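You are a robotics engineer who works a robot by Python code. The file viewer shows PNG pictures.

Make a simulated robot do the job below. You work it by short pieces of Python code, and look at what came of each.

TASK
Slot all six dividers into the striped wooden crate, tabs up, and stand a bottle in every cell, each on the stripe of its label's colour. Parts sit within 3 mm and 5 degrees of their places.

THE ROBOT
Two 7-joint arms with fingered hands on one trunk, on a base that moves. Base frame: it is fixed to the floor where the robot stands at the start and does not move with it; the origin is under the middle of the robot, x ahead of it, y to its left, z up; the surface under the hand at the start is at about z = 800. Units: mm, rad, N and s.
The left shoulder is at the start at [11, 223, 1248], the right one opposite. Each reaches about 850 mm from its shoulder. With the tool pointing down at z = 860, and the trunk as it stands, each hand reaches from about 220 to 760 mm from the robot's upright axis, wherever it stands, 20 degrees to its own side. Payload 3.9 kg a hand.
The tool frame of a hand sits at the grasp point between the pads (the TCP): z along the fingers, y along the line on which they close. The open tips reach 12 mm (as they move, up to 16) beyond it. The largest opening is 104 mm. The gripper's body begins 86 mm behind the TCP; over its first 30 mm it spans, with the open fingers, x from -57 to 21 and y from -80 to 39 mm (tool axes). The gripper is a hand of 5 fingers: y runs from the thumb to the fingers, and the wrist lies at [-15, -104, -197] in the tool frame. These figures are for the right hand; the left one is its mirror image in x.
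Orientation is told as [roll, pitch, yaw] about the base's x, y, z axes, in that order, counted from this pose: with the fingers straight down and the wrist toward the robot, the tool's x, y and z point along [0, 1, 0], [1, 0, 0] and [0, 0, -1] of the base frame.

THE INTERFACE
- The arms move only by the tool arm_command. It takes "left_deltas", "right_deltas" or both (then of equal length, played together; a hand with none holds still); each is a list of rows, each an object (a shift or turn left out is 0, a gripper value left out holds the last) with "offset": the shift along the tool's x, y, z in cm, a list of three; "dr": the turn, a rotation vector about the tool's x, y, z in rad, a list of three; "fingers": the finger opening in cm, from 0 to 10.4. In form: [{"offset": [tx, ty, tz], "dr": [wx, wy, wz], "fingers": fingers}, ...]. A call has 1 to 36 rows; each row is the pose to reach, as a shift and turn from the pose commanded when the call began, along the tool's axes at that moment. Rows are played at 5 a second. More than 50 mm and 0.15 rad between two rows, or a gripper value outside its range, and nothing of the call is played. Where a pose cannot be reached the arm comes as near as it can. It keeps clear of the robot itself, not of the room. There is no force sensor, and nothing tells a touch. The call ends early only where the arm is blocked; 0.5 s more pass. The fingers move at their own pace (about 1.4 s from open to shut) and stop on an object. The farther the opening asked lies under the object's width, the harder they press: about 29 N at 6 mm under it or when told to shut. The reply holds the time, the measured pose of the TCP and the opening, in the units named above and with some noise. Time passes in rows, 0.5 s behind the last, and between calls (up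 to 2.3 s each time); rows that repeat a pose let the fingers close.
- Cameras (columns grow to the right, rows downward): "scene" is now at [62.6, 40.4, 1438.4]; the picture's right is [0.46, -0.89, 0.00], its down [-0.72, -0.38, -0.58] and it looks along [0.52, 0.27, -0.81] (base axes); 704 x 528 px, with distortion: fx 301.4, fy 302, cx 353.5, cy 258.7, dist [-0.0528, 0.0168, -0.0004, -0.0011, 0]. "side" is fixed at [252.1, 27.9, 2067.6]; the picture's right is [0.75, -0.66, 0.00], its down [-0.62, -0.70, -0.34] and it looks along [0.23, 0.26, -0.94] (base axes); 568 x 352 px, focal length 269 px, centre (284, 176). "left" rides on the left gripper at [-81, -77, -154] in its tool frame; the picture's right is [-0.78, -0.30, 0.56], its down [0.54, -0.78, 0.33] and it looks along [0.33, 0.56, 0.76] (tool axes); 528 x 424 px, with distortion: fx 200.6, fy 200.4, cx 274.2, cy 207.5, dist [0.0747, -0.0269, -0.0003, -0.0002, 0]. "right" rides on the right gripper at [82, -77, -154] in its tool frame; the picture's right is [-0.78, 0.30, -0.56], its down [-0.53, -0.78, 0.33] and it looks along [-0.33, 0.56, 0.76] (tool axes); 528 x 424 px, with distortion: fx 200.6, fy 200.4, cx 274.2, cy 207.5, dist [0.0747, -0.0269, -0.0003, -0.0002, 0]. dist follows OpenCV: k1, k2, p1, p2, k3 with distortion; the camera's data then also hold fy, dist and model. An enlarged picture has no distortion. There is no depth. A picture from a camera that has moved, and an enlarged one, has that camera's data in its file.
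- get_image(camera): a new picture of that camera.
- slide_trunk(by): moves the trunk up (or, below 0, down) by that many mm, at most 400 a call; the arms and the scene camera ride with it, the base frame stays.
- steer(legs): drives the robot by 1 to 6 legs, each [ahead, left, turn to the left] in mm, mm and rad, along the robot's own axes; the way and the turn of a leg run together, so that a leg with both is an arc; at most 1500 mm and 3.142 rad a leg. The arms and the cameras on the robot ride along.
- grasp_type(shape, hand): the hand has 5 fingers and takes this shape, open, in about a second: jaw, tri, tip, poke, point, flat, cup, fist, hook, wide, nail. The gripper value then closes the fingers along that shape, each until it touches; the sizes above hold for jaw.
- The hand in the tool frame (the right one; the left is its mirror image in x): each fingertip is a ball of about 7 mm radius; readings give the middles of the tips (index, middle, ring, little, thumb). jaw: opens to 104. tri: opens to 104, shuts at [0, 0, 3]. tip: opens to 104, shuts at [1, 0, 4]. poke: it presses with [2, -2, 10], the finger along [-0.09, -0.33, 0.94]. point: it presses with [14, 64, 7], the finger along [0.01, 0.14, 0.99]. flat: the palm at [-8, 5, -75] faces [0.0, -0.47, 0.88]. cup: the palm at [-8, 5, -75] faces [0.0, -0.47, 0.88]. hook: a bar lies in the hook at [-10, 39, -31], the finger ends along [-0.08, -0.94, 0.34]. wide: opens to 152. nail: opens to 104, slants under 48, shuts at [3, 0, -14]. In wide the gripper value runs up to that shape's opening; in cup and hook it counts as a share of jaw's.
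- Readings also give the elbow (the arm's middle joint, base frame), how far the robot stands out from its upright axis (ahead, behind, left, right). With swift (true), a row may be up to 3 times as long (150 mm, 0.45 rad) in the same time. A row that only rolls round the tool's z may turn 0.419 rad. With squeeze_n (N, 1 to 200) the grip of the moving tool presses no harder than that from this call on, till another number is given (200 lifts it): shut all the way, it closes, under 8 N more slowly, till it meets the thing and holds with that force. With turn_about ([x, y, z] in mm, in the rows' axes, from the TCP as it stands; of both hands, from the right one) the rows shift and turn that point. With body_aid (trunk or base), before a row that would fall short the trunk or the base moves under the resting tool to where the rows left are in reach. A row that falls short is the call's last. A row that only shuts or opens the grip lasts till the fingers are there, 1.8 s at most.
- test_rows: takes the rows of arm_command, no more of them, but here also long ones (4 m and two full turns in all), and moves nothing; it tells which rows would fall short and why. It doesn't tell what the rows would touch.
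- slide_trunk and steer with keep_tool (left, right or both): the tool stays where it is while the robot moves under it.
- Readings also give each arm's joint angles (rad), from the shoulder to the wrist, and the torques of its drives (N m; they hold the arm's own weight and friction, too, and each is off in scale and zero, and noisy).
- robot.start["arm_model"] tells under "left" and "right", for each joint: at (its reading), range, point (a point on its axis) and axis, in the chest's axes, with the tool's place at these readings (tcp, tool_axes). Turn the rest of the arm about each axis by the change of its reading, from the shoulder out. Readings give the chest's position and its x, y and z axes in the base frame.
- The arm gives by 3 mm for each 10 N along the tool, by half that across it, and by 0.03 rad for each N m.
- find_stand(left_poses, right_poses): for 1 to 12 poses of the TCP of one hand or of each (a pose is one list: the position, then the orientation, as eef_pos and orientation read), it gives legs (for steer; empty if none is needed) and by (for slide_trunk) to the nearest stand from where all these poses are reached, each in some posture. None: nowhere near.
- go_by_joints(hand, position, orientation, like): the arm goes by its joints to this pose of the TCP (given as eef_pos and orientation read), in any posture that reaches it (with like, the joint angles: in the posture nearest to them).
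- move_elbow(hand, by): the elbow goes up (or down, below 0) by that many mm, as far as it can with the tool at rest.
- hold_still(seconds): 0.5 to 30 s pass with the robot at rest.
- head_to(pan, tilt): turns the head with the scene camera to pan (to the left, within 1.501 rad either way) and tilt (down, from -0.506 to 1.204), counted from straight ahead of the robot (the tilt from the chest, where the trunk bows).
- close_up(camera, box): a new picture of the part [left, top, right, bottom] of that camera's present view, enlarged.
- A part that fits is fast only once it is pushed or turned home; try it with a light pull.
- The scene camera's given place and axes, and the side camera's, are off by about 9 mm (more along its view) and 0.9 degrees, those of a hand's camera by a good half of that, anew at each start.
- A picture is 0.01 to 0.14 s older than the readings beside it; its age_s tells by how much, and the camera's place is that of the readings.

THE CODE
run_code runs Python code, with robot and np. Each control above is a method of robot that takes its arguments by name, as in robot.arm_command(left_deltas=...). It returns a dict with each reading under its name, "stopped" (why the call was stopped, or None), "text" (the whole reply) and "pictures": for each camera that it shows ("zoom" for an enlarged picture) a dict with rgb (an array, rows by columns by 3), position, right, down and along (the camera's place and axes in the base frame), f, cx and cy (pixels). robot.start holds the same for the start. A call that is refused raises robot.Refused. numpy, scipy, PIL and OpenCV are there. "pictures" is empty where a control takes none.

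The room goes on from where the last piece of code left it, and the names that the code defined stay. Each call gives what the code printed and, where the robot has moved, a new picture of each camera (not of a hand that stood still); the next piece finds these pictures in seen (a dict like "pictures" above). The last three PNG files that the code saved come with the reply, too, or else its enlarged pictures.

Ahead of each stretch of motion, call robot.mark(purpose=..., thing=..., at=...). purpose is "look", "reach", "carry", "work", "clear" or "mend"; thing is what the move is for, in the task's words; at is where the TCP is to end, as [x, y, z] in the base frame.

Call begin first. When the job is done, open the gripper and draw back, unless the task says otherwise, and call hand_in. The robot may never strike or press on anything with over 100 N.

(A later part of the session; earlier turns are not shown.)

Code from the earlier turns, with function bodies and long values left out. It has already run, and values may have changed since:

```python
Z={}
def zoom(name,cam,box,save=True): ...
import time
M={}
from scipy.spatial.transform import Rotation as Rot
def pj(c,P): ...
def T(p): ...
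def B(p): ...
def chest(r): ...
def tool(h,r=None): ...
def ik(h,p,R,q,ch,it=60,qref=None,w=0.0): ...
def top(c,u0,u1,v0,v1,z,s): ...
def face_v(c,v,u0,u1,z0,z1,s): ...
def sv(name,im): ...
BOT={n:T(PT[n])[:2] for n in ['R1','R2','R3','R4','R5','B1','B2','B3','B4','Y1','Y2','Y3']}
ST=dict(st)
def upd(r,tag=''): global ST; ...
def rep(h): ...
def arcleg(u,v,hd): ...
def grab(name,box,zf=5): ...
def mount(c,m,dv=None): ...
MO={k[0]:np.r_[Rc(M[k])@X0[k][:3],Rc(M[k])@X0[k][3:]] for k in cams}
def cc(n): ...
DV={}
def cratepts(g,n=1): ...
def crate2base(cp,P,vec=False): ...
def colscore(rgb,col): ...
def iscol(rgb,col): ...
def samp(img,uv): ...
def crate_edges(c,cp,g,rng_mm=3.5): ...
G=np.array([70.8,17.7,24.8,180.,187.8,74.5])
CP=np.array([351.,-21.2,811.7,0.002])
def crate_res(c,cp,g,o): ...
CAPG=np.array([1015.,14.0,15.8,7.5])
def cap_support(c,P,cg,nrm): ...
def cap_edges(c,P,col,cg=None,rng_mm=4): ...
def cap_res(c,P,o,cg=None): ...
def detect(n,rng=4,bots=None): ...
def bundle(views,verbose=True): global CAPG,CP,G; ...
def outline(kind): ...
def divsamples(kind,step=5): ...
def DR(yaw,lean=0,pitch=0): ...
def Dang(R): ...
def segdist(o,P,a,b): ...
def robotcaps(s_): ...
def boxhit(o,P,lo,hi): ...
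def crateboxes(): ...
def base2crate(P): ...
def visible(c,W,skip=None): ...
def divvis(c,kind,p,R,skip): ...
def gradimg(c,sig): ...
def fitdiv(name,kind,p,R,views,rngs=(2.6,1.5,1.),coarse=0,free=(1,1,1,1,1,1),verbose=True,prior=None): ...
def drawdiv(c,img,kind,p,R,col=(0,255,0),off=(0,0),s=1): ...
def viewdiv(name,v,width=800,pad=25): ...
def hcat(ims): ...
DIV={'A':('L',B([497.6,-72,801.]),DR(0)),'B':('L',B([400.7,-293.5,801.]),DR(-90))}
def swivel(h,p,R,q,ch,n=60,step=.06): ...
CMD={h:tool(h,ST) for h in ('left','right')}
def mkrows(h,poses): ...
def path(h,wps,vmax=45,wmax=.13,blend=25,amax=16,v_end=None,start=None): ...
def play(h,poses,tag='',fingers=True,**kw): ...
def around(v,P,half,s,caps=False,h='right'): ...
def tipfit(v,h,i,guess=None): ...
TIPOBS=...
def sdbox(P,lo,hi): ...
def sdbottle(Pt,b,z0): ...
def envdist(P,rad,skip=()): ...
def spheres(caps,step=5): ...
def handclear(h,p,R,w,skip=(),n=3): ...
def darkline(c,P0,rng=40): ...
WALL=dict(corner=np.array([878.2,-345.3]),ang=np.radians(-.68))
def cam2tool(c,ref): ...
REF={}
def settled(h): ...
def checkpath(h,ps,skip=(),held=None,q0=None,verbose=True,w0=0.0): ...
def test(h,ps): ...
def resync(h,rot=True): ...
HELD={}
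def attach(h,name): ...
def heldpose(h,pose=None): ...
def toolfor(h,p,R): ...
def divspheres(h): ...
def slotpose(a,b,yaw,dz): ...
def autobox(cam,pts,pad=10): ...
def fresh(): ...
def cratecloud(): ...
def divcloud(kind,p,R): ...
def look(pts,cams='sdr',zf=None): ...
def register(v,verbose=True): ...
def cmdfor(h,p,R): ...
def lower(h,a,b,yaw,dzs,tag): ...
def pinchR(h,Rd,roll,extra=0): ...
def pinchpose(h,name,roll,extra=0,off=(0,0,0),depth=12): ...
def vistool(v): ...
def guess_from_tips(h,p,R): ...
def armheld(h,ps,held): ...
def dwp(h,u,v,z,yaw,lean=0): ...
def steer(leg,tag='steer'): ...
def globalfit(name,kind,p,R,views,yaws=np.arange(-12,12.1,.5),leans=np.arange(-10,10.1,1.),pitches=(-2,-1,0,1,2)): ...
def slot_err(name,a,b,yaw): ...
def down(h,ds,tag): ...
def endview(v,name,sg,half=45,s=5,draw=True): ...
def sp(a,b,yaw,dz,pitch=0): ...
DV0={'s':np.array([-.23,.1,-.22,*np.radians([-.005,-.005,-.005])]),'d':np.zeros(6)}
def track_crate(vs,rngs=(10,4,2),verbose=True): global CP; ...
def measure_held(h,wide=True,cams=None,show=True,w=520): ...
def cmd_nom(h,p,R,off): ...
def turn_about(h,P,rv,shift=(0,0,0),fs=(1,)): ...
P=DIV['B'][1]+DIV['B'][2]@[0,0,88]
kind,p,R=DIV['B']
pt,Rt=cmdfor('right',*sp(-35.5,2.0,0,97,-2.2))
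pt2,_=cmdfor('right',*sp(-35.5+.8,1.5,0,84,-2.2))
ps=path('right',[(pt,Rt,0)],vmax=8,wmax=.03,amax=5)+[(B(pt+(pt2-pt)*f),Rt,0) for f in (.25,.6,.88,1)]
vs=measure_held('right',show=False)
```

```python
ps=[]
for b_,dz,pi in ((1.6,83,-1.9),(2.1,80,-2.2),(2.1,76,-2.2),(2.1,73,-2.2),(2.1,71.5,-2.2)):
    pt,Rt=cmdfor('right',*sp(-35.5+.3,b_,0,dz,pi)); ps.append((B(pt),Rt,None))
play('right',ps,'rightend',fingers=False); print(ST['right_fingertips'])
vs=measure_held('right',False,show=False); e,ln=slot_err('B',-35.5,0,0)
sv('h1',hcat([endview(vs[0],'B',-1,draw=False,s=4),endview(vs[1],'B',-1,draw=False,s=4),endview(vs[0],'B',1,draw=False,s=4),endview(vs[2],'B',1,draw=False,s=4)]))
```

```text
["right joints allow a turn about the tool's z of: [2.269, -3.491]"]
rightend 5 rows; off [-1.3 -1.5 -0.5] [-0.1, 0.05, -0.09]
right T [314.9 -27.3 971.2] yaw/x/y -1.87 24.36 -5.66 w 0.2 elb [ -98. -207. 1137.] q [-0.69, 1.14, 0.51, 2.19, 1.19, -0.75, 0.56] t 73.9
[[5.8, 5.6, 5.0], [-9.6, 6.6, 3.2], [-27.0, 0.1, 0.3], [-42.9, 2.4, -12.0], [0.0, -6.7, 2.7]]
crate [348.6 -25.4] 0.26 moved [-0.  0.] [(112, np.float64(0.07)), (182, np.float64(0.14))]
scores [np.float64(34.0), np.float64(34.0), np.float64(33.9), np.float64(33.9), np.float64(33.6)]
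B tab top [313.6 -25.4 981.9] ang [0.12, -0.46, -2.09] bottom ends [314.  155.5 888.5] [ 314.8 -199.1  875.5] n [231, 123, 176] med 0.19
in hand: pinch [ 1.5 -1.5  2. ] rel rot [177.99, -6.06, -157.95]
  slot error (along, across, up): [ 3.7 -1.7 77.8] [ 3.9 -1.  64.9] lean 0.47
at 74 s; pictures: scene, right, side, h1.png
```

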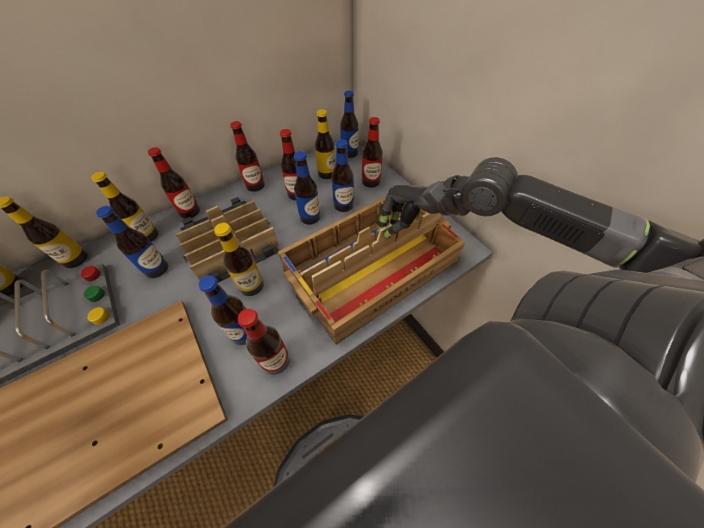

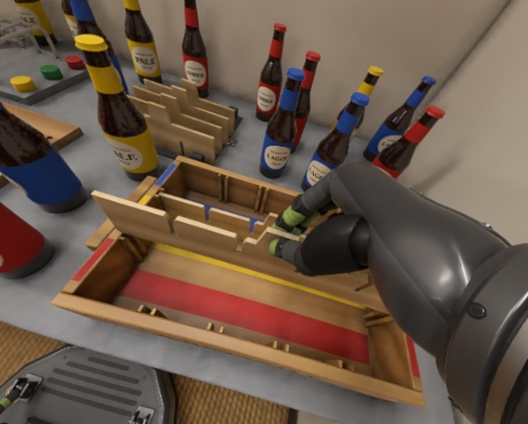

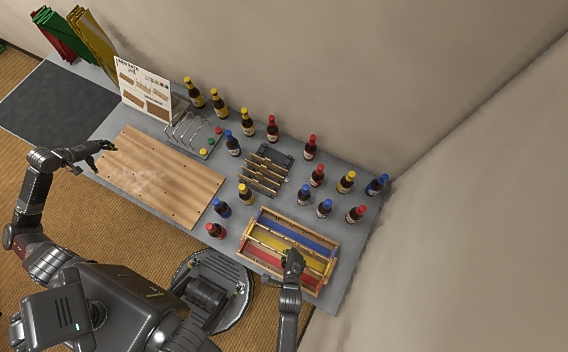

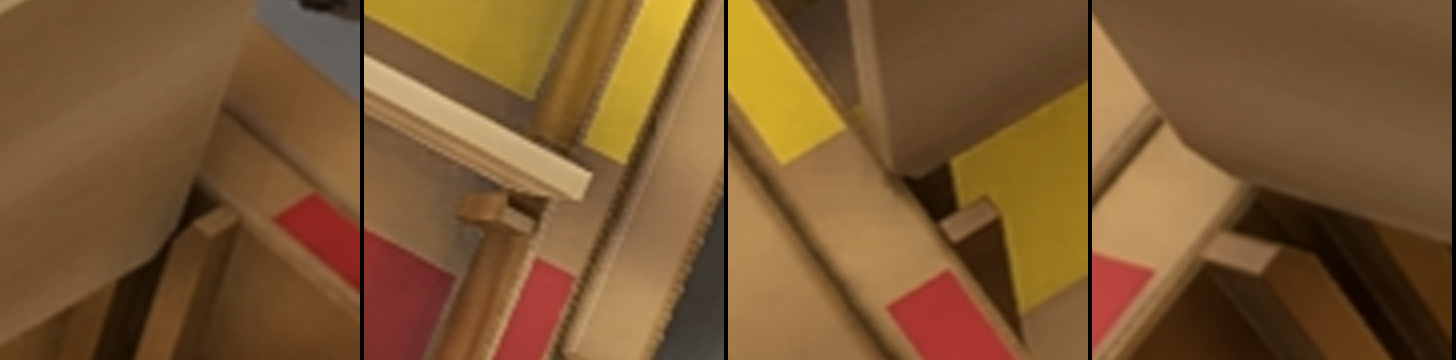

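```python
ps=[]
for b_,dz,pi in ((1.5,71.2,-2.09),(-0.3,71,-2.09),(-1.0,70,-1.8)):
    pt,Rt=cmdfor('right',*sp(-35.5+.3,b_,0,dz,pi)); ps.append((B(pt),Rt,None))
play('right',ps,'slide',fingers=False); print(ST['right_fingertips'])
vs=measure_held('right',False,show=False); e,ln=slot_err('B',-35.5,0,0)
sv('h1',hcat([endview(vs[0],'B',-1,draw=False,s=4),endview(vs[1],'B',-1,draw=False,s=4),endview(vs[0],'B',1,draw=False,s=4),endview(vs[2],'B',1,draw=False,s=4)]))
```

```text
["right joints allow a turn about the tool's z of: [2.269, -3.491]"]
slide 3 rows; off [-1.4 -2.4 -0.5] [0.13, 0.22, -0.18]
right T [314.6 -32.4 969.8] yaw/x/y -2.11 24.27 -4.97 w 0.2 elb [-100. -206. 1140.] q [-0.7, 1.14, 0.53, 2.18, 1.22, -0.76, 0.54] t 74.9
[[5.8, 5.6, 5.0], [-12.1, 8.4, 3.2], [-27.0, 0.1, 0.3], [-42.9, 2.4, -12.0], [0.0, -6.7, 2.7]]
crate [348.6 -25.5] 0.26 moved [ 0.1 -0. ] [(117, np.float64(0.09)), (179, np.float64(0.14))]
scores [np.float64(33.1), np.float64(32.9), np.float64(32.8), np.float64(32.3), np.float64(22.1)]
B tab top [312.7 -29.9 981.9] ang [0.62, -0.09, -2.55] bottom ends [310.9 151.8 889.9] [ 314.8 -202.7  874.1] n [232, 122, 168] med 0.22
in hand: pinch [ 2.8 -2.   1. ] rel rot [177.46, -6.0, -158.52]
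  slot error (along, across, up): [ 0.   1.4 79.2] [ 0.4 -0.8 63.5] lean 0.07
at 75 s; pictures: scene, right, side, h1.png
```

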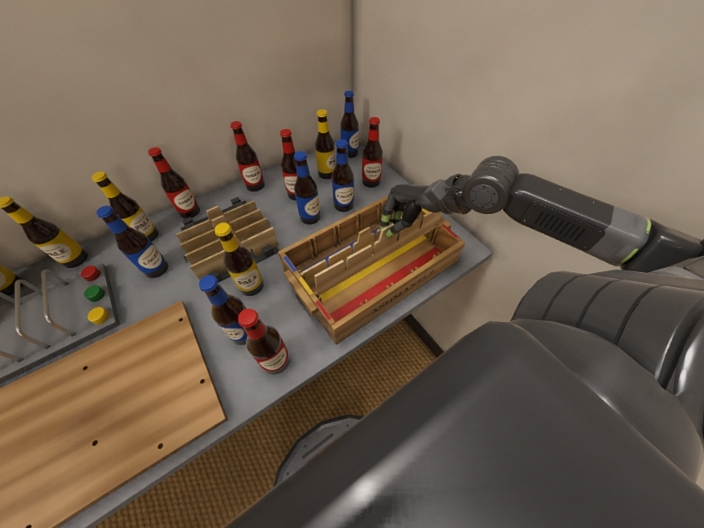

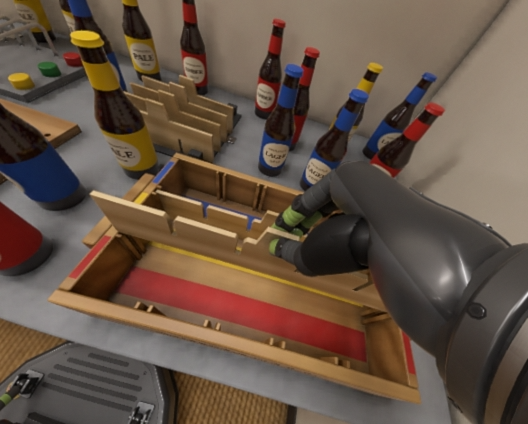

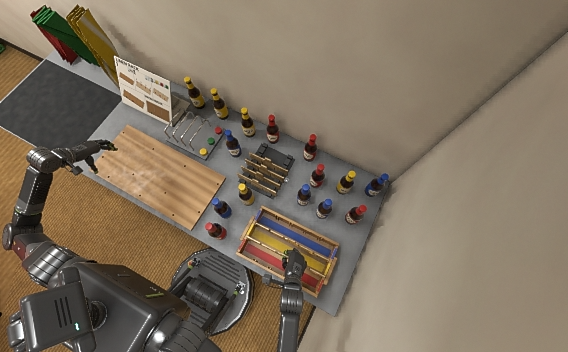

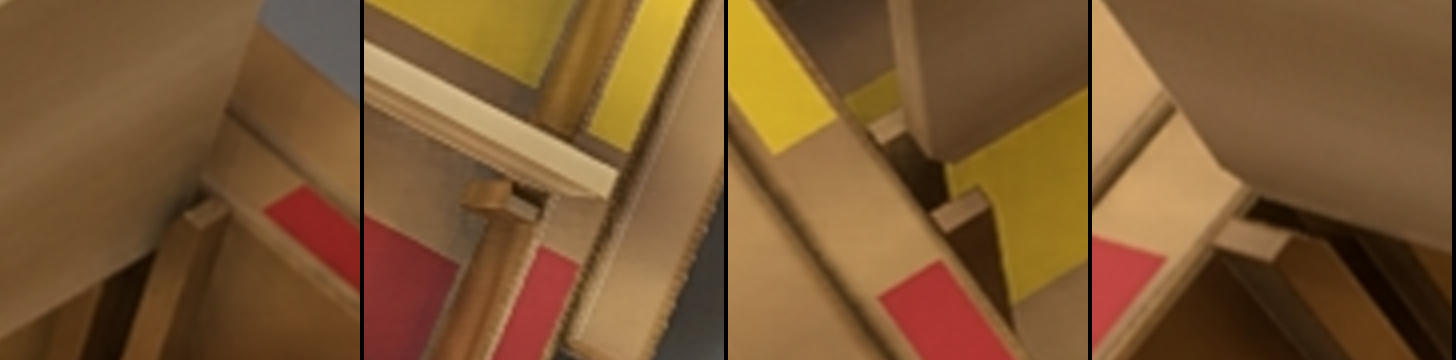

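```python
P=crate2base(CP,[-35.5,-177.5,72])
ps=turn_about('right',P,(0,0,-.28),(0.2,-0.2,0))
pr=ps[0]
for f in (.25,.5,.75,1.):
    dR=Rot.from_rotvec(B(np.radians([-2.75,0,0]))*f).as_matrix(); ps.append((P+dR@(pr[0]-P)+B([0,-0.7*f,0]),dR@pr[1],None))
print([T(p[0]) for p in ps],T(CMD['right'][0]))
play('right',ps,'leftend',fingers=False); print(ST['right_fingertips'])
vs=measure_held('right',False,show=False); e,ln=slot_err('B',-35.5,0,0)
sv('h1',hcat([endview(vs[0],'B',-1,draw=False,s=4),endview(vs[1],'B',-1,draw=False,s=4),endview(vs[0],'B',1,draw=False,s=4),endview(vs[2],'B',1,draw=False,s=4)]))
```

```text
[array([317. , -30.3, 970.3]), array([317. , -29.4, 968.2]), array([317. , -28.6, 966.1]), array([317. , -27.8, 964. ]), array([317. , -27. , 961.9])] [315.9 -30.1 970.3]
["right joints allow a turn about the tool's z of: [2.269, -3.491]"]
leftend 5 rows; off [-3.3 -1.2 -0.7] [0.24, 0.18, 0.33]
right T [313.7 -28.2 961.2] yaw/x/y -1.80 21.64 -5.12 w 0.2 elb [ -95. -208. 1139.] q [-0.68, 1.15, 0.47, 2.2, 1.12, -0.75, 0.6] t 76.3
[[5.8, 5.6, 5.0], [-12.1, 8.4, 3.2], [-28.4, -0.6, 0.1], [-42.9, 2.4, -12.0], [0.0, -6.7, 2.7]]
crate [348.6 -25.6] 0.25 moved [-0.  -0.1] [(113, np.float64(0.08)), (181, np.float64(0.12))]
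scores [np.float64(31.9), np.float64(31.8), np.float64(31.8), np.float64(31.4), np.float64(27.5)]
B tab top [313.8 -26.5 972.6] ang [0.31, 0.18, -0.24] bottom ends [312.6 151.3 873.3] [ 314.5 -203.5  871.8] n [216, 118, 169] med 0.20
in hand: pinch [ 1.4 -0.   1.2] rel rot [178.09, -6.06, -158.79]
  slot error (along, across, up): [-0.4 -0.2 62.7] [-0.4 -0.6 61.2] lean -0.18
at 76 s; pictures: scene, right, side, h1.png
```

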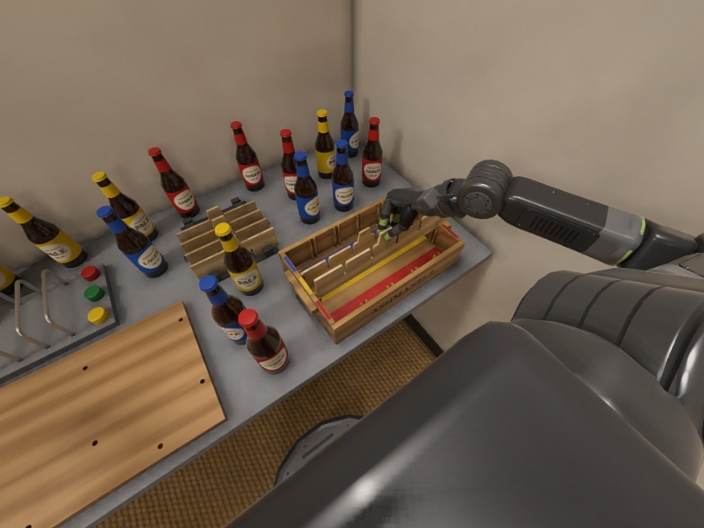

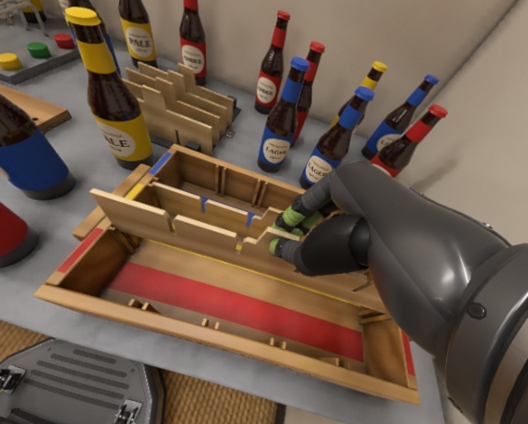

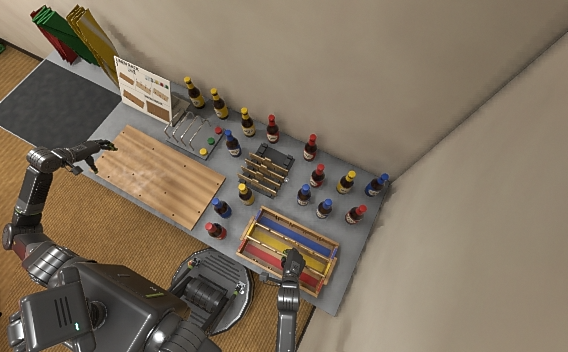

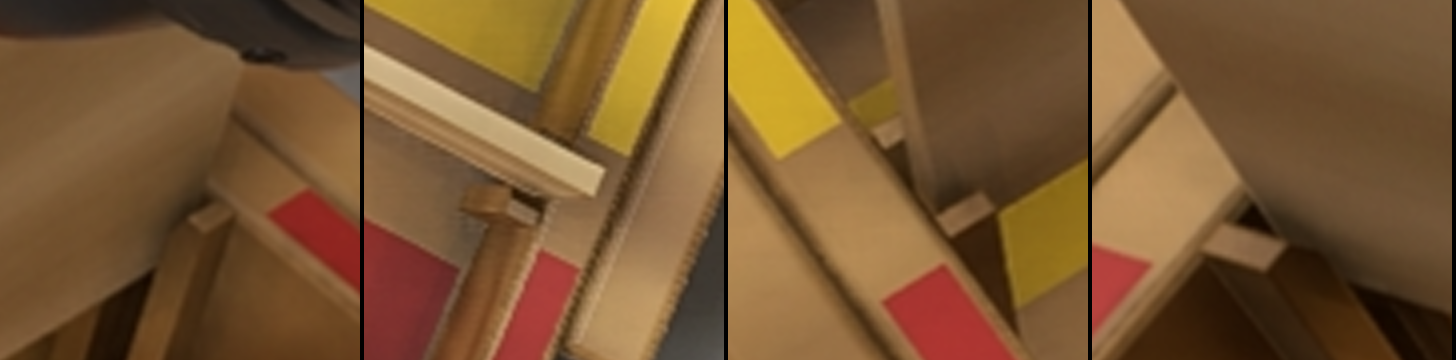

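```python
def dn(h,steps,tag):
    p,R=CMD[h]; play(h,[(p+B(np.array(s,float)),R,None) for s in steps],tag,fingers=False)
dn('right',[(0,.7,-3),(0,.8,-9),(0,.8,-16),(0,.8,-22)],'slide')
vs=measure_held('right',False,show=False); e,ln=slot_err('B',-35.5,0,0)
if abs(e[0,2]-e[1,2])<5 and e[:,2].mean()<43:
    d=e[:,2].mean()+1.2; dn('right',[(0,0,-d*f) for f in (.15,.4,.66,.87,.97,1)],'seat')
    vs=measure_held('right',False,show=False); e,ln=slot_err('B',-35.5,0,0)
sv('h1',viewdiv('B',vs[0],600))
```

```text
["right joints allow a turn about the tool's z of: [2.269, -0.175]"]
slide 4 rows; off [-3.7 -1.1 -0. ] [0.18, 0.18, 0.33]
right T [313.3 -27.3 939.9] yaw/x/y -1.81 21.58 -5.11 w 0.2 elb [ -95. -209. 1140.] q [-0.66, 1.16, 0.39, 2.17, 1.07, -0.7, 0.61] t 77.5
crate [348.6 -25.5] 0.26 moved [0.  0.1] [(93, np.float64(0.11)), (184, np.float64(0.13))]
scores [np.float64(28.3), np.float64(28.3), np.float64(28.2), np.float64(27.2), np.float64(26.8)]
B tab top [313.9 -25.2 950.7] ang [0.12, 0.26, 0.54] bottom ends [313.  151.3 849. ] [ 313.8 -203.5  852.4] n [201, 118, 166] med 0.21
in hand: pinch [1.4 0.3 1.9] rel rot [178.29, -6.06, -158.04]
  slot error (along, across, up): [-0.5 -0.7 38.4] [-0.5  0.1 41.7] lean -0.26
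["right joints allow a turn about the tool's z of: [2.443, -0.175]"]
seat 6 rows; off [-2.5 -1.5  0.5] [0.18, 0.18, 0.04]
right T [314.5 -27.7 899.1] yaw/x/y -2.10 21.58 -5.11 w 0.2 elb [ -91. -201. 1125.] q [-0.59, 1.13, 0.22, 2.09, 1.0, -0.61, 0.59] t 79.0
crate [348.6 -25.5] 0.26 moved [-0. -0.] [(104, np.float64(0.1)), (175, np.float64(0.11))]
scores [np.float64(27.7), np.float64(27.5), np.float64(27.5), np.float64(27.4), np.float64(24.5)]
B tab top [313.4 -26.1 910.4] ang [0.22, -0.23, 0.02] bottom ends [313.2 151.3 810.3] [ 314.5 -203.5  810.5] n [170, 112, 177] med 0.20
in hand: pinch [ 1.2 -1.2  1.1] rel rot [177.75, -5.75, -158.62]
  slot error (along, across, up): [-0.5 -0.9 -0.3] [-0.5 -0.6 -0.1] lean 0.23
at 79 s; pictures: scene, right, side, h1.png
```

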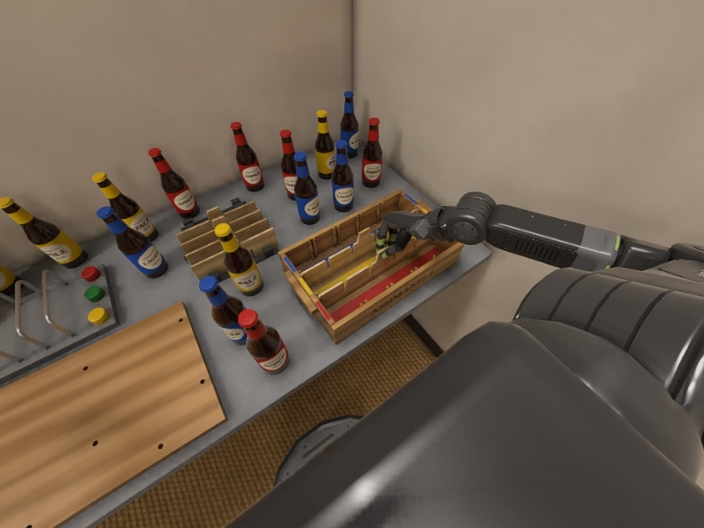

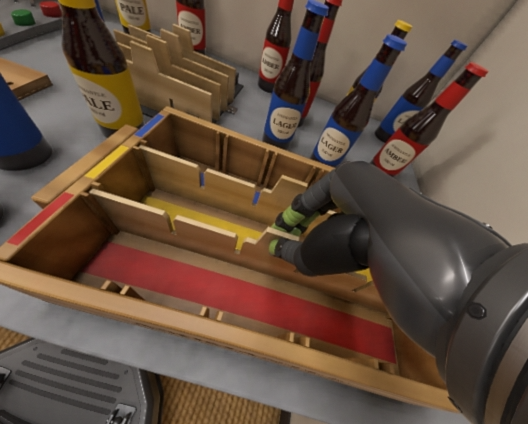

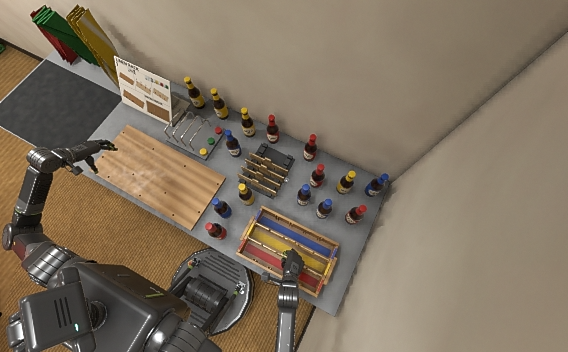

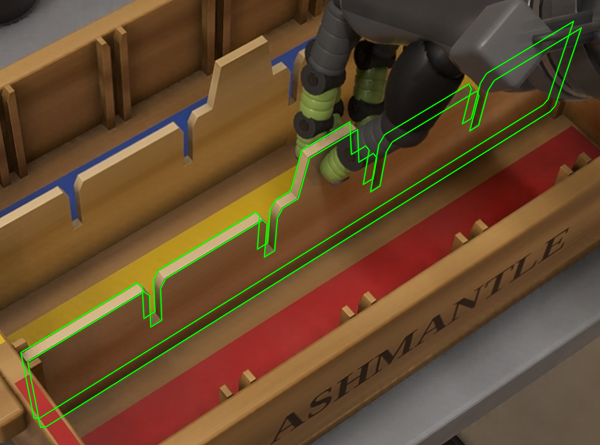

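```python
INCRATE=['A','B']
nT=np.array([0.03,-1,-0.12]); nT/=np.linalg.norm(nT); PIN=np.array([-1.8,-0.3,2.3])
for nm in ('S1','S2','S3','S4'):
  for roll in (-25,-15,0,15,25):
    out=[]
    for extra in (0,6):
        pt,Rt=pinchpose('right',nm,roll,extra); out.append(handclear('right',B(pt),Rt,21,(nm,),2))
    q,e=ik('right',B(pt),Rt,np.array([.5,.9,-.6,1.5,.5,-1.2,.5]),chest(ST))
    if nm!='S3': print(nm,roll,out,'wrist',T(B(pt)+Rt@[-15,-104,-197]).round(),'ik %.0f'%e)
SB=[106.5,35.5,-35.5,-106.5]
for b in SB:
  for roll in (-20,0,15,25):
    DIV['tmp']=('S',*slotpose(0,b,90,0)); pt,Rt=pinchpose('right','tmp',roll,0); del DIV['tmp']
    q,e=ik('right',B(pt)+[0,0,90],Rt,np.array([.2,.9,-.1,1.7,1.4,-1.7,-1.2]),chest(ST))
    print(b,roll,[handclear('right',B(pt),Rt,w,[k for k in DIV if k[0]=='S'],1) for w in (0,16)],'wrist',T(B(pt)+Rt@[-15,-104,-197]).round(),'ik %.0f'%e,q.round(1).tolist())
```

```text
S1 -25 [[(-4.0, 'S2', 'm2'), (10.5, 'Y1', 't2')], [(-7.3, 'S2', 'm2'), (12.9, 'Y1', 't2')]] wrist [ 444.  147. 1066.] ik 0
S1 -15 [[(-3.6, 'S2', 'm2'), (7.7, 'Y1', 'ring')], [(-5.5, 'S2', 'm2'), (12.4, 'Y1', 't2')]] wrist [ 445.  179. 1080.] ik 0
S1 0 [[(-18.4, 'Y1', 'ring'), (-2.2, 'S2', 'm2')], [(-9.9, 'Y1', 'ring'), (-5.4, 'S2', 'm2')]] wrist [ 445.  229. 1091.] ik 0
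S1 15 [[(-21.0, 'Y1', 'ring'), (-1.2, 'S2', 'm2')], [(-12.6, 'Y1', 'ring'), (-4.6, 'S2', 'm2')]] wrist [ 446.  281. 1088.] ik 0
S1 25 [[(-10.3, 'Y1', 'ring'), (-1.0, 'S2', 'm2')], [(-4.3, 'S2', 'm2'), (-2.6, 'Y1', 'ring')]] wrist [ 446.  314. 1079.] ik 0
S2 -25 [[(-4.0, 'S3', 'm2'), (-0.3, 'S1', 't2')], [(-7.3, 'S3', 'm2'), (2.6, 'S1', 't2')]] wrist [ 485.  147. 1065.] ik 0
S2 -15 [[(-3.6, 'S3', 'm2'), (0.0, 'S1', 't2')], [(-5.6, 'S3', 'm2'), (3.0, 'S1', 't2')]] wrist [ 485.  178. 1080.] ik 0
S2 0 [[(-2.3, 'S3', 'm2'), (-0.9, 'Y1', 'ring')], [(-5.4, 'S3', 'm2'), (3.1, 'S1', 't2')]] wrist [ 485.  229. 1091.] ik 0
S2 15 [[(-4.0, 'Y1', 'ring'), (-1.2, 'S3', 'm2')], [(-4.6, 'S3', 'm2'), (2.6, 'S1', 't2')]] wrist [ 486.  280. 1088.] ik 0
S2 25 [[(-1.0, 'S3', 'm2'), (-0.8, 'S1', 't2')], [(-4.3, 'S3', 'm2'), (1.9, 'S1', 't2')]] wrist [ 486.  314. 1079.] ik 0
S4 -25 [[(-0.3, 'S3', 't2'), (38.9, 'S2', 't2')], [(2.6, 'S3', 't2'), (41.3, 'S2', 't2')]] wrist [ 565.  146. 1066.] ik 0
S4 -15 [[(0.0, 'S3', 't2'), (39.1, 'S2', 't2')], [(3.0, 'S3', 't2'), (41.4, 'S2', 't2')]] wrist [ 565.  177. 1080.] ik 0
S4 0 [[(0.1, 'S3', 't2'), (34.4, 'Y1', 'wrist')], [(3.2, 'S3', 't2'), (41.4, 'S2', 't2')]] wrist [ 566.  228. 1091.] ik 1
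S4 15 [[(-0.3, 'S3', 't2'), (33.6, 'Y1', 'wrist')], [(2.6, 'S3', 't2'), (41.3, 'S2', 't2')]] wrist [ 566.  280. 1088.] ik 20
S4 25 [[(-0.8, 'S3', 't2'), (38.0, 'S2', 't1')], [(1.9, 'S3', 't2'), (41.1, 'S2', 't2')]] wrist [ 567.  313. 1079.] ik 35
106.5 -20 [[(7.3, 'A', 'r3')], [(7.9, 'A', 'r3')]] wrist [ 427.  -45. 1067.] ik 0 [0.7, 0.6, -0.3, 1.5, 1.6, -2.0, -0.9]
106.5 0 [[(15.0, 'A', 'r3')], [(15.9, 'A', 'r3')]] wrist [ 365.  -45. 1084.] ik 0 [0.5, 0.7, -0.2, 1.8, 1.6, -1.8, -1.0]
106.5 15 [[(21.4, 'B', 'i3')], [(21.5, 'B', 'i3')]] wrist [ 316.  -45. 1082.] ik 0 [0.3, 0.7, -0.1, 2.0, 1.5, -1.6, -1.2]
106.5 25 [[(21.2, 'B', 'i3')], [(21.1, 'B', 'i3')]] wrist [ 285.  -46. 1074.] ik 0 [0.2, 0.7, 0.0, 2.1, 1.5, -1.5, -1.3]
35.5 -20 [[(7.2, 'A', 'r3')], [(7.9, 'A', 'r3')]] wrist [ 428. -116. 1067.] ik 0 [0.7, 0.7, -0.3, 1.4, 1.7, -2.0, -1.0]
35.5 0 [[(14.9, 'A', 'r3')], [(15.8, 'A', 'r3')]] wrist [ 365. -116. 1084.] ik 0 [0.5, 0.8, -0.1, 1.7, 1.6, -1.8, -1.2]
35.5 15 [[(14.1, 'B', 't2')], [(14.3, 'B', 't2')]] wrist [ 317. -116. 1082.] ik 0 [0.3, 0.8, 0.1, 1.8, 1.6, -1.6, -1.3]
35.5 25 [[(10.0, 'B', 't2')], [(10.2, 'B', 't2')]] wrist [ 285. -117. 1074.] ik 0 [0.1, 0.8, 0.2, 1.9, 1.6, -1.5, -1.4]
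-35.5 -20 [[(-7.6, 'A', 'r2')], [(-6.8, 'A', 'r2')]] wrist [ 428. -187. 1067.] ik 0 [0.8, 0.9, -0.4, 1.2, 1.8, -2.0, -1.2]
-35.5 0 [[(-0.0, 'A', 'r2')], [(-2.1, 'A', 'l3')]] wrist [ 366. -187. 1084.] ik 0 [0.5, 0.9, -0.1, 1.5, 1.7, -1.9, -1.4]
-35.5 15 [[(4.4, 'A', 'r3')], [(2.1, 'A', 'r3')]] wrist [ 317. -187. 1082.] ik 0 [0.2, 0.9, 0.1, 1.7, 1.7, -1.7, -1.5]
-35.5 25 [[(5.5, 'B', 'i2')], [(4.4, 'A', 'r3')]] wrist [ 286. -188. 1074.] ik 0 [0.1, 0.9, 0.3, 1.8, 1.7, -1.6, -1.6]
-106.5 -20 [[(7.0, 'A', 'r3')], [(7.7, 'A', 'r3')]] wrist [ 428. -258. 1067.] ik 2 [1.0, 1.0, -0.8, 0.9, 1.9, -2.0, -1.5]
-106.5 0 [[(14.7, 'A', 'r3')], [(15.7, 'A', 'r3')]] wrist [ 366. -258. 1084.] ik 0 [0.6, 1.0, -0.1, 1.2, 1.7, -2.0, -1.6]
-106.5 15 [[(21.3, 'A', 'r3')], [(21.6, 'B', 'i3')]] wrist [ 317. -258. 1082.] ik 0 [0.3, 1.0, 0.1, 1.4, 1.7, -1.8, -1.7]
-106.5 25 [[(21.3, 'B', 'i3')], [(21.2, 'B', 'i3')]] wrist [ 286. -259. 1074.] ik 0 [0.1, 1.0, 0.3, 1.5, 1.8, -1.6, -1.8]
at 79 s; pictures: none, as the robot has not moved
```

```python
CPnow=CP.copy(); CP=np.array([348.8,-19.6,810.6,np.radians(-.032)]); CPold=CP.copy()
SAVE=dict(MO={k:v.copy() for k,v in MO.items()},DV={k:v.copy() for k,v in DV.items()},BOT={k:v.copy() for k,v in BOT.items()},G=G.copy(),CAPG=CAPG.copy())
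VIEWS=['s0','r0','l0','d0','s1','r1','l1','d1','s2','r2','r3','r4','r5','r7','r8','r10','r11','s11','r13','r22']
t=time.time()
for n in VIEWS[10:]: detect(n,3)
tp=TIPOBS; TIPOBS=[]
bundle(VIEWS); print(time.time()-t)
print({k:(v-SAVE['BOT'][k]).round(1).tolist() for k,v in BOT.items()})
for v,P,uv in tp: c=cc(v); print(v,(uv-pj(c,P))/c['f']*np.linalg.norm(P-c['position']))
```

```text
s [ 2.5 -0.5 -0.2] [-0.17, -0.17, -0.03]
r [-5.5  4.3 -1.4] [-0.14, -0.4, 0.0]
l [-1.1 -0.4  0.8] [0.26, 0.45, -0.03]
d [  2.  -11.8  -3.8] [-0.02, -0.47, -0.14]
s0 219 0.08 264 0.16 [0.71, -0.5, 0.7] [0.02, 0.04, -0.0]
r0 197 0.10 166 0.14 [-0.33, -0.55, -0.44] [0.01, -0.09, 0.02]
l0 26 0.11 118 0.34 [-0.02, -0.22, 0.01] [0.05, 0.02, 0.01]
d0 115 0.12 353 0.13 [0.0, -0.0, -0.0] [0.0, 0.0, -0.0]
s1 192 0.09 256 0.16 [-0.34, 0.18, -0.22] [-0.01, -0.01, 0.01]
r1 174 0.20 165 0.20 [0.08, 1.07, 0.18] [-0.04, 0.02, -0.0]
l1 0  48 0.48 [-0.01, 0.21, 0.01] [-0.03, 0.0, -0.01]
d1 194 0.15 355 0.14 [-0.0, 0.0, 0.0] [-0.0, -0.0, 0.0]
s2 192 0.07 113 0.14 [-0.2, 0.16, -0.24] [-0.01, -0.01, 0.01]
r2 105 0.06 84 0.23 [0.26, 0.31, -0.32] [-0.1, 0.03, -0.04]
r3 66 0.07 0  [-0.04, -0.09, -0.37] [-0.04, -0.02, 0.04]
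r4 130 0.08 18 0.52 [0.34, -0.13, 0.47] [0.04, 0.02, 0.08]
r5 138 0.08 48 0.35 [-0.36, -0.53, -0.81] [0.07, -0.04, -0.05]
r7 127 0.11 0  [-0.21, 0.79, 0.26] [-0.07, 0.04, -0.04]
r8 38 0.28 0  [-0.37, 0.05, 0.38] [0.01, -0.0, 0.0]
r10 59 0.14 0  [0.49, 0.04, 0.6] [0.02, 0.06, -0.04]
r11 115 0.10 0  [0.22, -0.72, -0.15] [0.04, 0.0, 0.01]
s11 117 0.07 0  [-0.15, 0.16, -0.24] [-0.01, -0.02, -0.01]
r13 111 0.09 0  [-0.42, 0.3, 0.78] [0.03, -0.04, 0.04]
r22 127 0.09 0  [0.19, -0.41, -0.63] [0.02, -0.0, -0.0]
CP [350.2 -19.1 810.3] 0.074 G [71.02, 17.98, 24.99, 180.54, 188.6, 73.91] cap [1014.2   13.6   15.5    6.3]
36.778077125549316
{'R1': [0.8, 0.3], 'R2': [1.4, 1.2], 'R3': [1.8, 1.0], 'R4': [1.2, 1.4], 'R5': [0.8, 1.4], 'B1': [0.8, 0.5], 'B2': [1.3, 1.0], 'B3': [1.5, 1.0], 'B4': [1.8, 1.4], 'Y1': [0.9, 0.7], 'Y2': [1.6, 1.2], 'Y3': [0.5, 1.3], 'Y4': [0.2, 1.3], 'Y5': [-0.1, 1.3], 'B5': [0.5, 1.1]}
s2 [ 0.1 -0.4]
r2 [0.1 0.1]
r2 [-0.5 -0.2]
l0 [-2.1  0.9]
s1 [-1.8  0. ]
s1 [-0.5  1. ]
at 79 s; pictures: none, as the robot has not moved
```

```python
dR=Rot.from_euler('z',CP[3]-CPold[3]).as_matrix(); o0,o1=B(CPold[:3]),B(CP[:3])
def xf(P): return o1+dR@(P-o0)
for k,(kind,p,R) in list(DIV.items()): DIV[k]=(kind,xf(p),dR@R)
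WALL=dict(corner=T(xf(B([*WALL['corner'],800.])))[:2],ang=WALL['ang']+CP[3]-CPold[3]); ZT=800.1
CP=np.r_[T(xf(B(CPnow[:3]))),CPnow[3]+CP[3]-CPold[3]]
DV0['s']=np.array([-.18,.16,-.24,*np.radians([-.01,-.015,0])])
track_crate(vs)
for v in vs: register(v)
for k in ('S1','S2','S3','S4'): fitdiv(k,*DIV[k],['s0','r0','s1','r1','d1','r2'],rngs=(1.5,1.))
for nm,rolls in (('S1',(-28,-22)),('S2',(-20,-14)),('S3',(0,15)),('S4',(0,8))):
  for roll in rolls:
    for extra in (0,-4):
        pt,Rt=pinchpose('right',nm,roll,extra,(0,1,0),11); sk=['S%d'%i for i in range(1,int(nm[1])+1)]
        print(nm,roll,extra,handclear('right',B(pt),Rt,15,sk,3))
```

```text
crate [350.  -24.9] 0.37 moved [0. 0.] [(104, np.float64(0.1)), (174, np.float64(0.12))]
s41 104 med 0.11 [-0.19, 0.26, -0.16] [-0.0, -0.01, 0.0]
d41 175 med 0.13 [-0.01, 0.0, 0.05] [0.0, -0.0, 0.0]
r41 91 med 0.08 [-0.24, -0.53, -0.38] [-0.02, -0.03, 0.01]
S1 tab top [552.7 245.2 904.9] ang [-0.56, -0.36, -0.1] bottom ends [554.3 351.3 805.1] [552.3 139.3 804.7] n [150, 91, 115, 120, 167, 92] med 0.22
S2 tab top [592.7 244.8 904.8] ang [-0.55, -0.38, -0.06] bottom ends [594.4 350.9 805. ] [592.4 138.9 804.7] n [107, 85, 79, 123, 166, 77] med 0.24
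S3 tab top [632.8 244.3 904.8] ang [-0.57, -0.19, -0.02] bottom ends [634.2 350.3 804.9] [632.1 138.3 804.8] n [127, 97, 94, 118, 159, 67] med 0.21
S4 tab top [672.7 244.  905. ] ang [-0.57, -0.28, -0.02] bottom ends [674.3 350.1 805. ] [672.2 138.1 804.9] n [133, 107, 98, 116, 166, 61] med 0.20
S1 -28 0 [(-1.6, 'S2', 'm2'), (11.8, 'Y1', 't2'), (35.3, 'S3', 'm1')]
S1 -28 -4 [(0.4, 'S2', 'm2'), (9.1, 'Y1', 't1'), (38.7, 'S3', 'm2')]
S1 -22 0 [(-0.8, 'S2', 'm2'), (11.5, 'Y1', 't2'), (36.1, 'S3', 'm1')]
S1 -22 -4 [(0.7, 'S2', 'm2'), (7.5, 'Y1', 't1'), (39.1, 'S3', 'm2')]
S2 -20 0 [(-0.7, 'S3', 'm2'), (27.2, 'Y1', 'ring'), (36.2, 'S4', 'm1')]
S2 -20 -4 [(0.9, 'S3', 'm2'), (20.5, 'Y1', 'ring'), (39.2, 'S4', 'm2')]
S2 -14 0 [(-0.4, 'S3', 'm2'), (17.7, 'Y1', 'ring'), (37.0, 'S4', 'm2')]
S2 -14 -4 [(1.4, 'S3', 'm2'), (10.3, 'Y1', 'ring'), (39.6, 'S4', 'm2')]
S3 0 0 [(0.3, 'S4', 'm2'), (15.5, 'Y1', 'wrist'), (54.8, 'rack', 't3')]
S3 0 -4 [(2.4, 'S4', 'm2'), (4.0, 'Y1', 'wrist'), (53.8, 'rack', 't3')]
S3 15 0 [(1.1, 'S4', 'm2'), (14.2, 'Y1', 'wrist'), (54.5, 'rack', 't3')]
S3 15 -4 [(2.3, 'Y1', 'wrist'), (3.2, 'S4', 'm2'), (53.5, 'rack', 't3')]
S4 0 0 [(34.5, 'Y1', 'wrist'), (54.9, 'rack', 't3'), (82.8, 'table', 't3')]
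S4 0 -4 [(19.7, 'Y1', 'wrist'), (53.9, 'rack', 't3'), (81.8, 'table', 't3')]
S4 8 0 [(32.6, 'Y1', 'wrist'), (54.8, 'rack', 't3'), (82.7, 'table', 't3')]
S4 8 -4 [(17.5, 'Y1', 'wrist'), (53.7, 'rack', 't3'), (81.6, 'table', 't3')]
at 79 s; pictures: none, as the robot has not moved
```

```python
def retrack(h,off):
    "take a steady tracking offset into the bookkeeping"
    CMD[h]=(CMD[h][0]+B(np.array(off,float)),CMD[h][1])
retrack('right',(-1.8,-1.5,0))
gS,RS=pinchpose('right','S1',-22,-3,(0,1.2,0),11.5)
g=T(CMD['right'][0]); Rn=CMD['right'][1]; g1=g+[0,0,1]
rel=[(B(g1),Rn,16.)]
ps=path('right',[(g1+[0,0,45],Rn,16),([525,100,965],RS,16),(gS+[0,-12,55],RS,16),(gS+[0,0,26],RS,16)],start=(B(g1),Rn,16),blend=[18,50,14],vmax=44,wmax=.14)
q,best,e=checkpath('right',ps,('B',)); test('right',rel+ps)
```

```text
13 rows; ik err 0.0 limit margins [0.53, 0.73, 1.9, 0.34, 1.83, 0.94, 2.18] end elbow [ 171.   -1. 1008.] [('S1', 9.2, 'm3', [551.0, 246.0, 922.0]), ('Y1', 14.3, 't1', [551.0, 246.0, 922.0]), ('S2', 17.5, 'm3', [551.0, 246.0, 922.0]), ('A', 23.2, 'r3', [367.0, 4.0, 950.0])]
test: every row is in reach
at 79 s; pictures: scene, side
```

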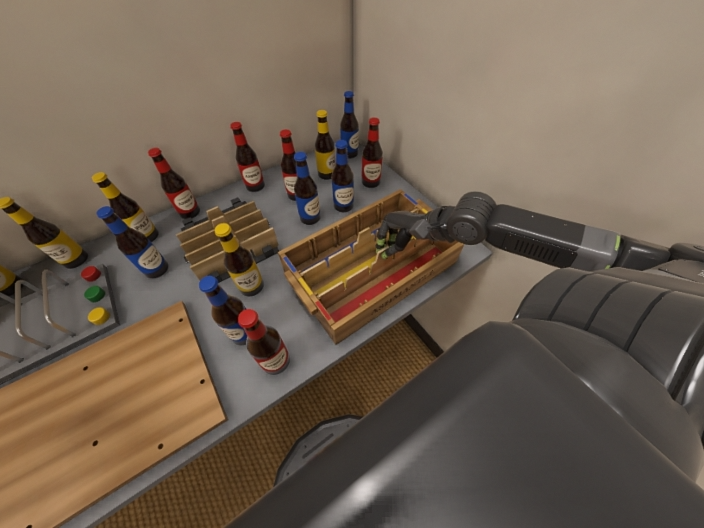

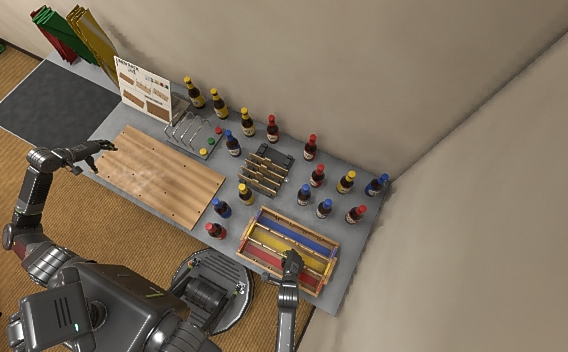

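```python
robot.mark(purpose='clear',thing='second long divider',at=B(g1+[0,0,45]).round().tolist())
play('right',rel,'release')
robot.mark(purpose='reach',thing='first short divider',at=B(gS).round().tolist())
play('right',ps,'toS1'); del HELD['right']
def tab_in_tool(h,name):
    "place of a standing divider's tab as the hand camera sees it: correction for the grasp"
    kind,p,R=DIV[name]; v=look(divcloud(kind,p,R),h[0])[0]; DV[v]=np.zeros(6)
    p2,R2=fitdiv(name,kind,p,R,[v],coarse=[3,3,3,0,0,0],free=(1,1,1,0,0,0),verbose=False)
    im=viewdiv(name,v,600); DIV[name]=(kind,p,R); d=T(p2-p); pc,_=cam2tool(M[v],REF[h])
    print('seen shift',d,'hand by camera - command',T(pc-CMD[h][0])); sv('h1',im); return d,T(pc-CMD[h][0])
d,o=tab_in_tool('right','S1')
```

```text
["right joints allow a turn about the tool's z of: [2.443, -0.175]"]
release 1 rows; off [-0.4  0.1 -0.5] [0.12, 0.13, 0.27]
right T [314.8 -27.6 899.1] yaw/x/y -1.85 21.52 -5.17 w 14.9 elb [ -93. -201. 1125.] q [-0.59, 1.13, 0.22, 2.09, 1.0, -0.6, 0.59] t 80.4
["right joints allow a turn about the tool's z of: [2.269, -1.92]"]
toS1 13 rows; off [ 1.2 -1.1  0.7] [-0.14, 0.09, 0.09]
right T [552.6 244.9 922.9] yaw/x/y 1.32 21.56 -10.42 w 15.0 elb [ 168.   -4. 1007.] q [0.65, 0.34, -0.65, 1.54, 0.39, -1.01, 0.82] t 84.3
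seen shift [0.8 0.8 1.3] hand by camera - command [0.4 0.1 0.1]
at 84 s; pictures: scene, right, side, h1.png
```

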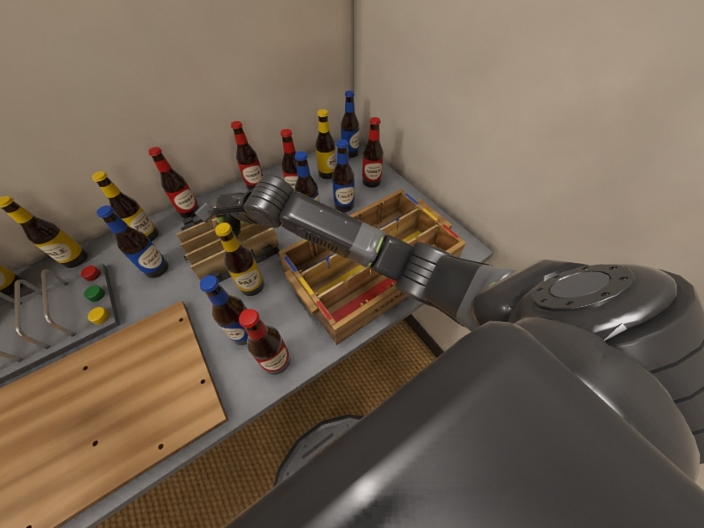

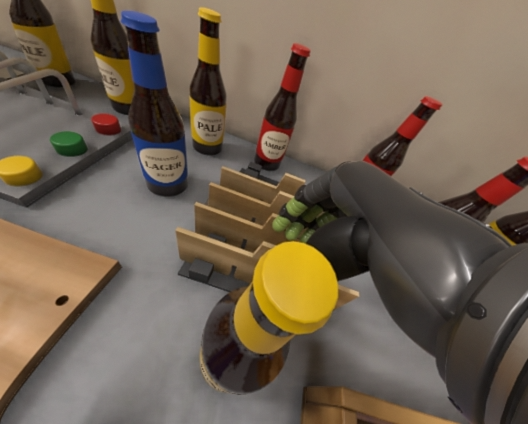

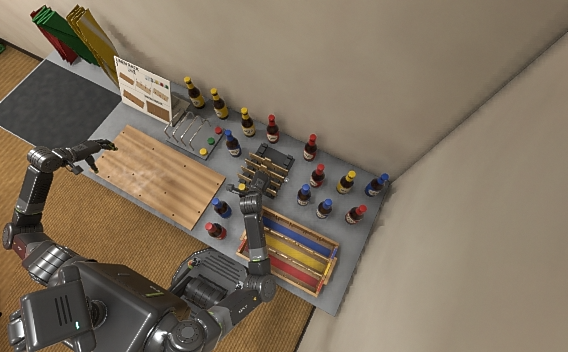

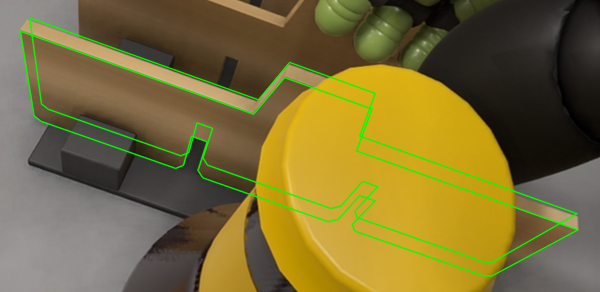

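```python
g=gS+[0.4,0.5,0.6]
ps=path('right',[(g,RS,None)],vmax=11); play('right',ps,'at',fingers=False)
play('right',[(B(g),RS,0.)],'close'); print(ST['right_fingertips'])
attach('right','S1'); hs=divspheres('right'); hs=(hs[0],hs[1],('table','rack'))
def slotT(b): return T(crate2base(CP,[0,b,0]))
uS=slotT(106.5); y0=Dang(DIV['S1'][2])[0]
wps=[(g+[0,0,60],RS,0),dwp('right',553,235,1000,y0),dwp('right',500,160,1045,25),dwp('right',385,95,1000,75),dwp('right',uS[0],uS[1],945,90.4),dwp('right',uS[0],uS[1],915,90.4)]
ps=path('right',wps,vmax=42,wmax=.125,blend=[10,45,50,40,12])
q,best,e=checkpath('right',ps,('S1',),hs); test('right',ps)
```

```text
["right joints allow a turn about the tool's z of: [2.094, -1.92]"]
at 3 rows; off [-0.8 -0.3  0. ] [-0.14, 0.09, 0.09]
right T [550.9 246.2 896.8] yaw/x/y 1.32 21.56 -10.42 w 15.0 elb [164.   2. 999.] q [0.62, 0.33, -0.66, 1.5, 0.37, -0.94, 0.81] t 85.4
["right joints allow a turn about the tool's z of: [2.094, -1.92]"]
close 1 rows; off [-0.4 -0.7 -1.2] [-0.2, 0.09, 0.2]
right T [551.3 245.8 895.6] yaw/x/y 1.42 21.50 -10.42 w 0.0 elb [ 161.    2. 1000.] q [0.61, 0.33, -0.66, 1.5, 0.36, -0.94, 0.81] t 86.8
[[5.5, 7.8, 4.8], [-10.8, 7.9, 4.5], [-28.7, 2.0, 1.1], [-42.9, 3.0, -12.4], [0.9, -6.2, 2.1]]
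20 rows; ik err 0.0 limit margins [1.79, 0.73, 1.91, 0.79, 1.07, 0.07, 2.15] end elbow [ 152. -103. 1061.] [('S2', 12.4, 'm2', [552.0, 246.0, 913.0]), ('Y1', 13.9, 't1', [552.0, 246.0, 934.0]), ('held-Y1', 17.5, '', [515.0, 184.0, 1122.0]), ('held-crate', 30.9, '', [349.0, 80.0, 1006.0])]
test: every row is in reach
at 87 s; pictures: scene, right, side
```

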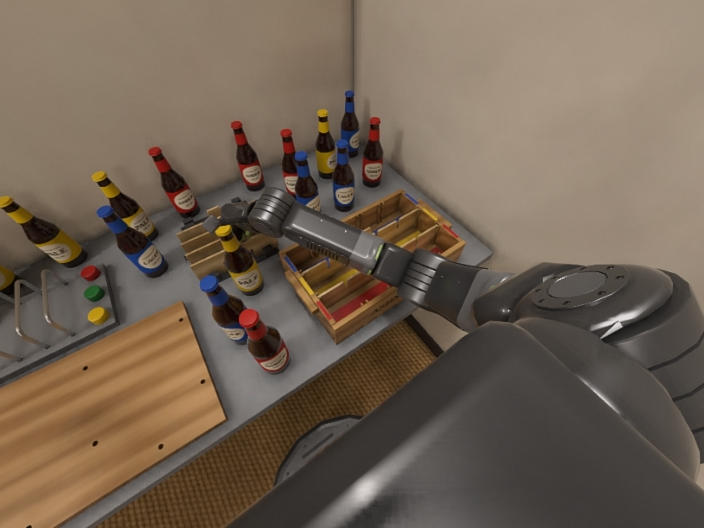

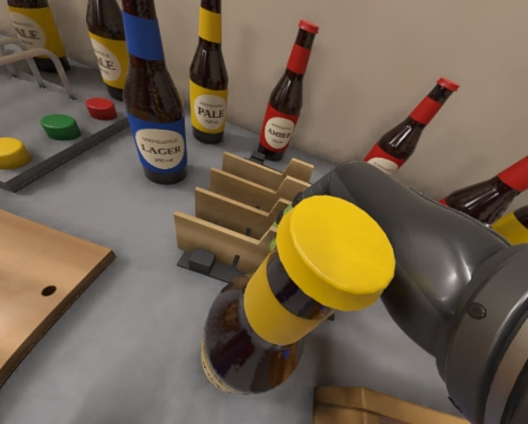

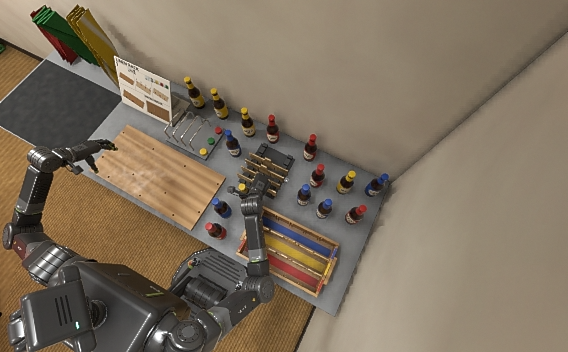

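```python
zoom('z2','scene',[195,200,265,252],False); zoom('z1','right',[235,175,335,255],False)
sv('h2',hcat([Z['z2']['rgb'],Z['z1']['rgb']]))
```

```text
at 87 s; pictures: h2.png
```

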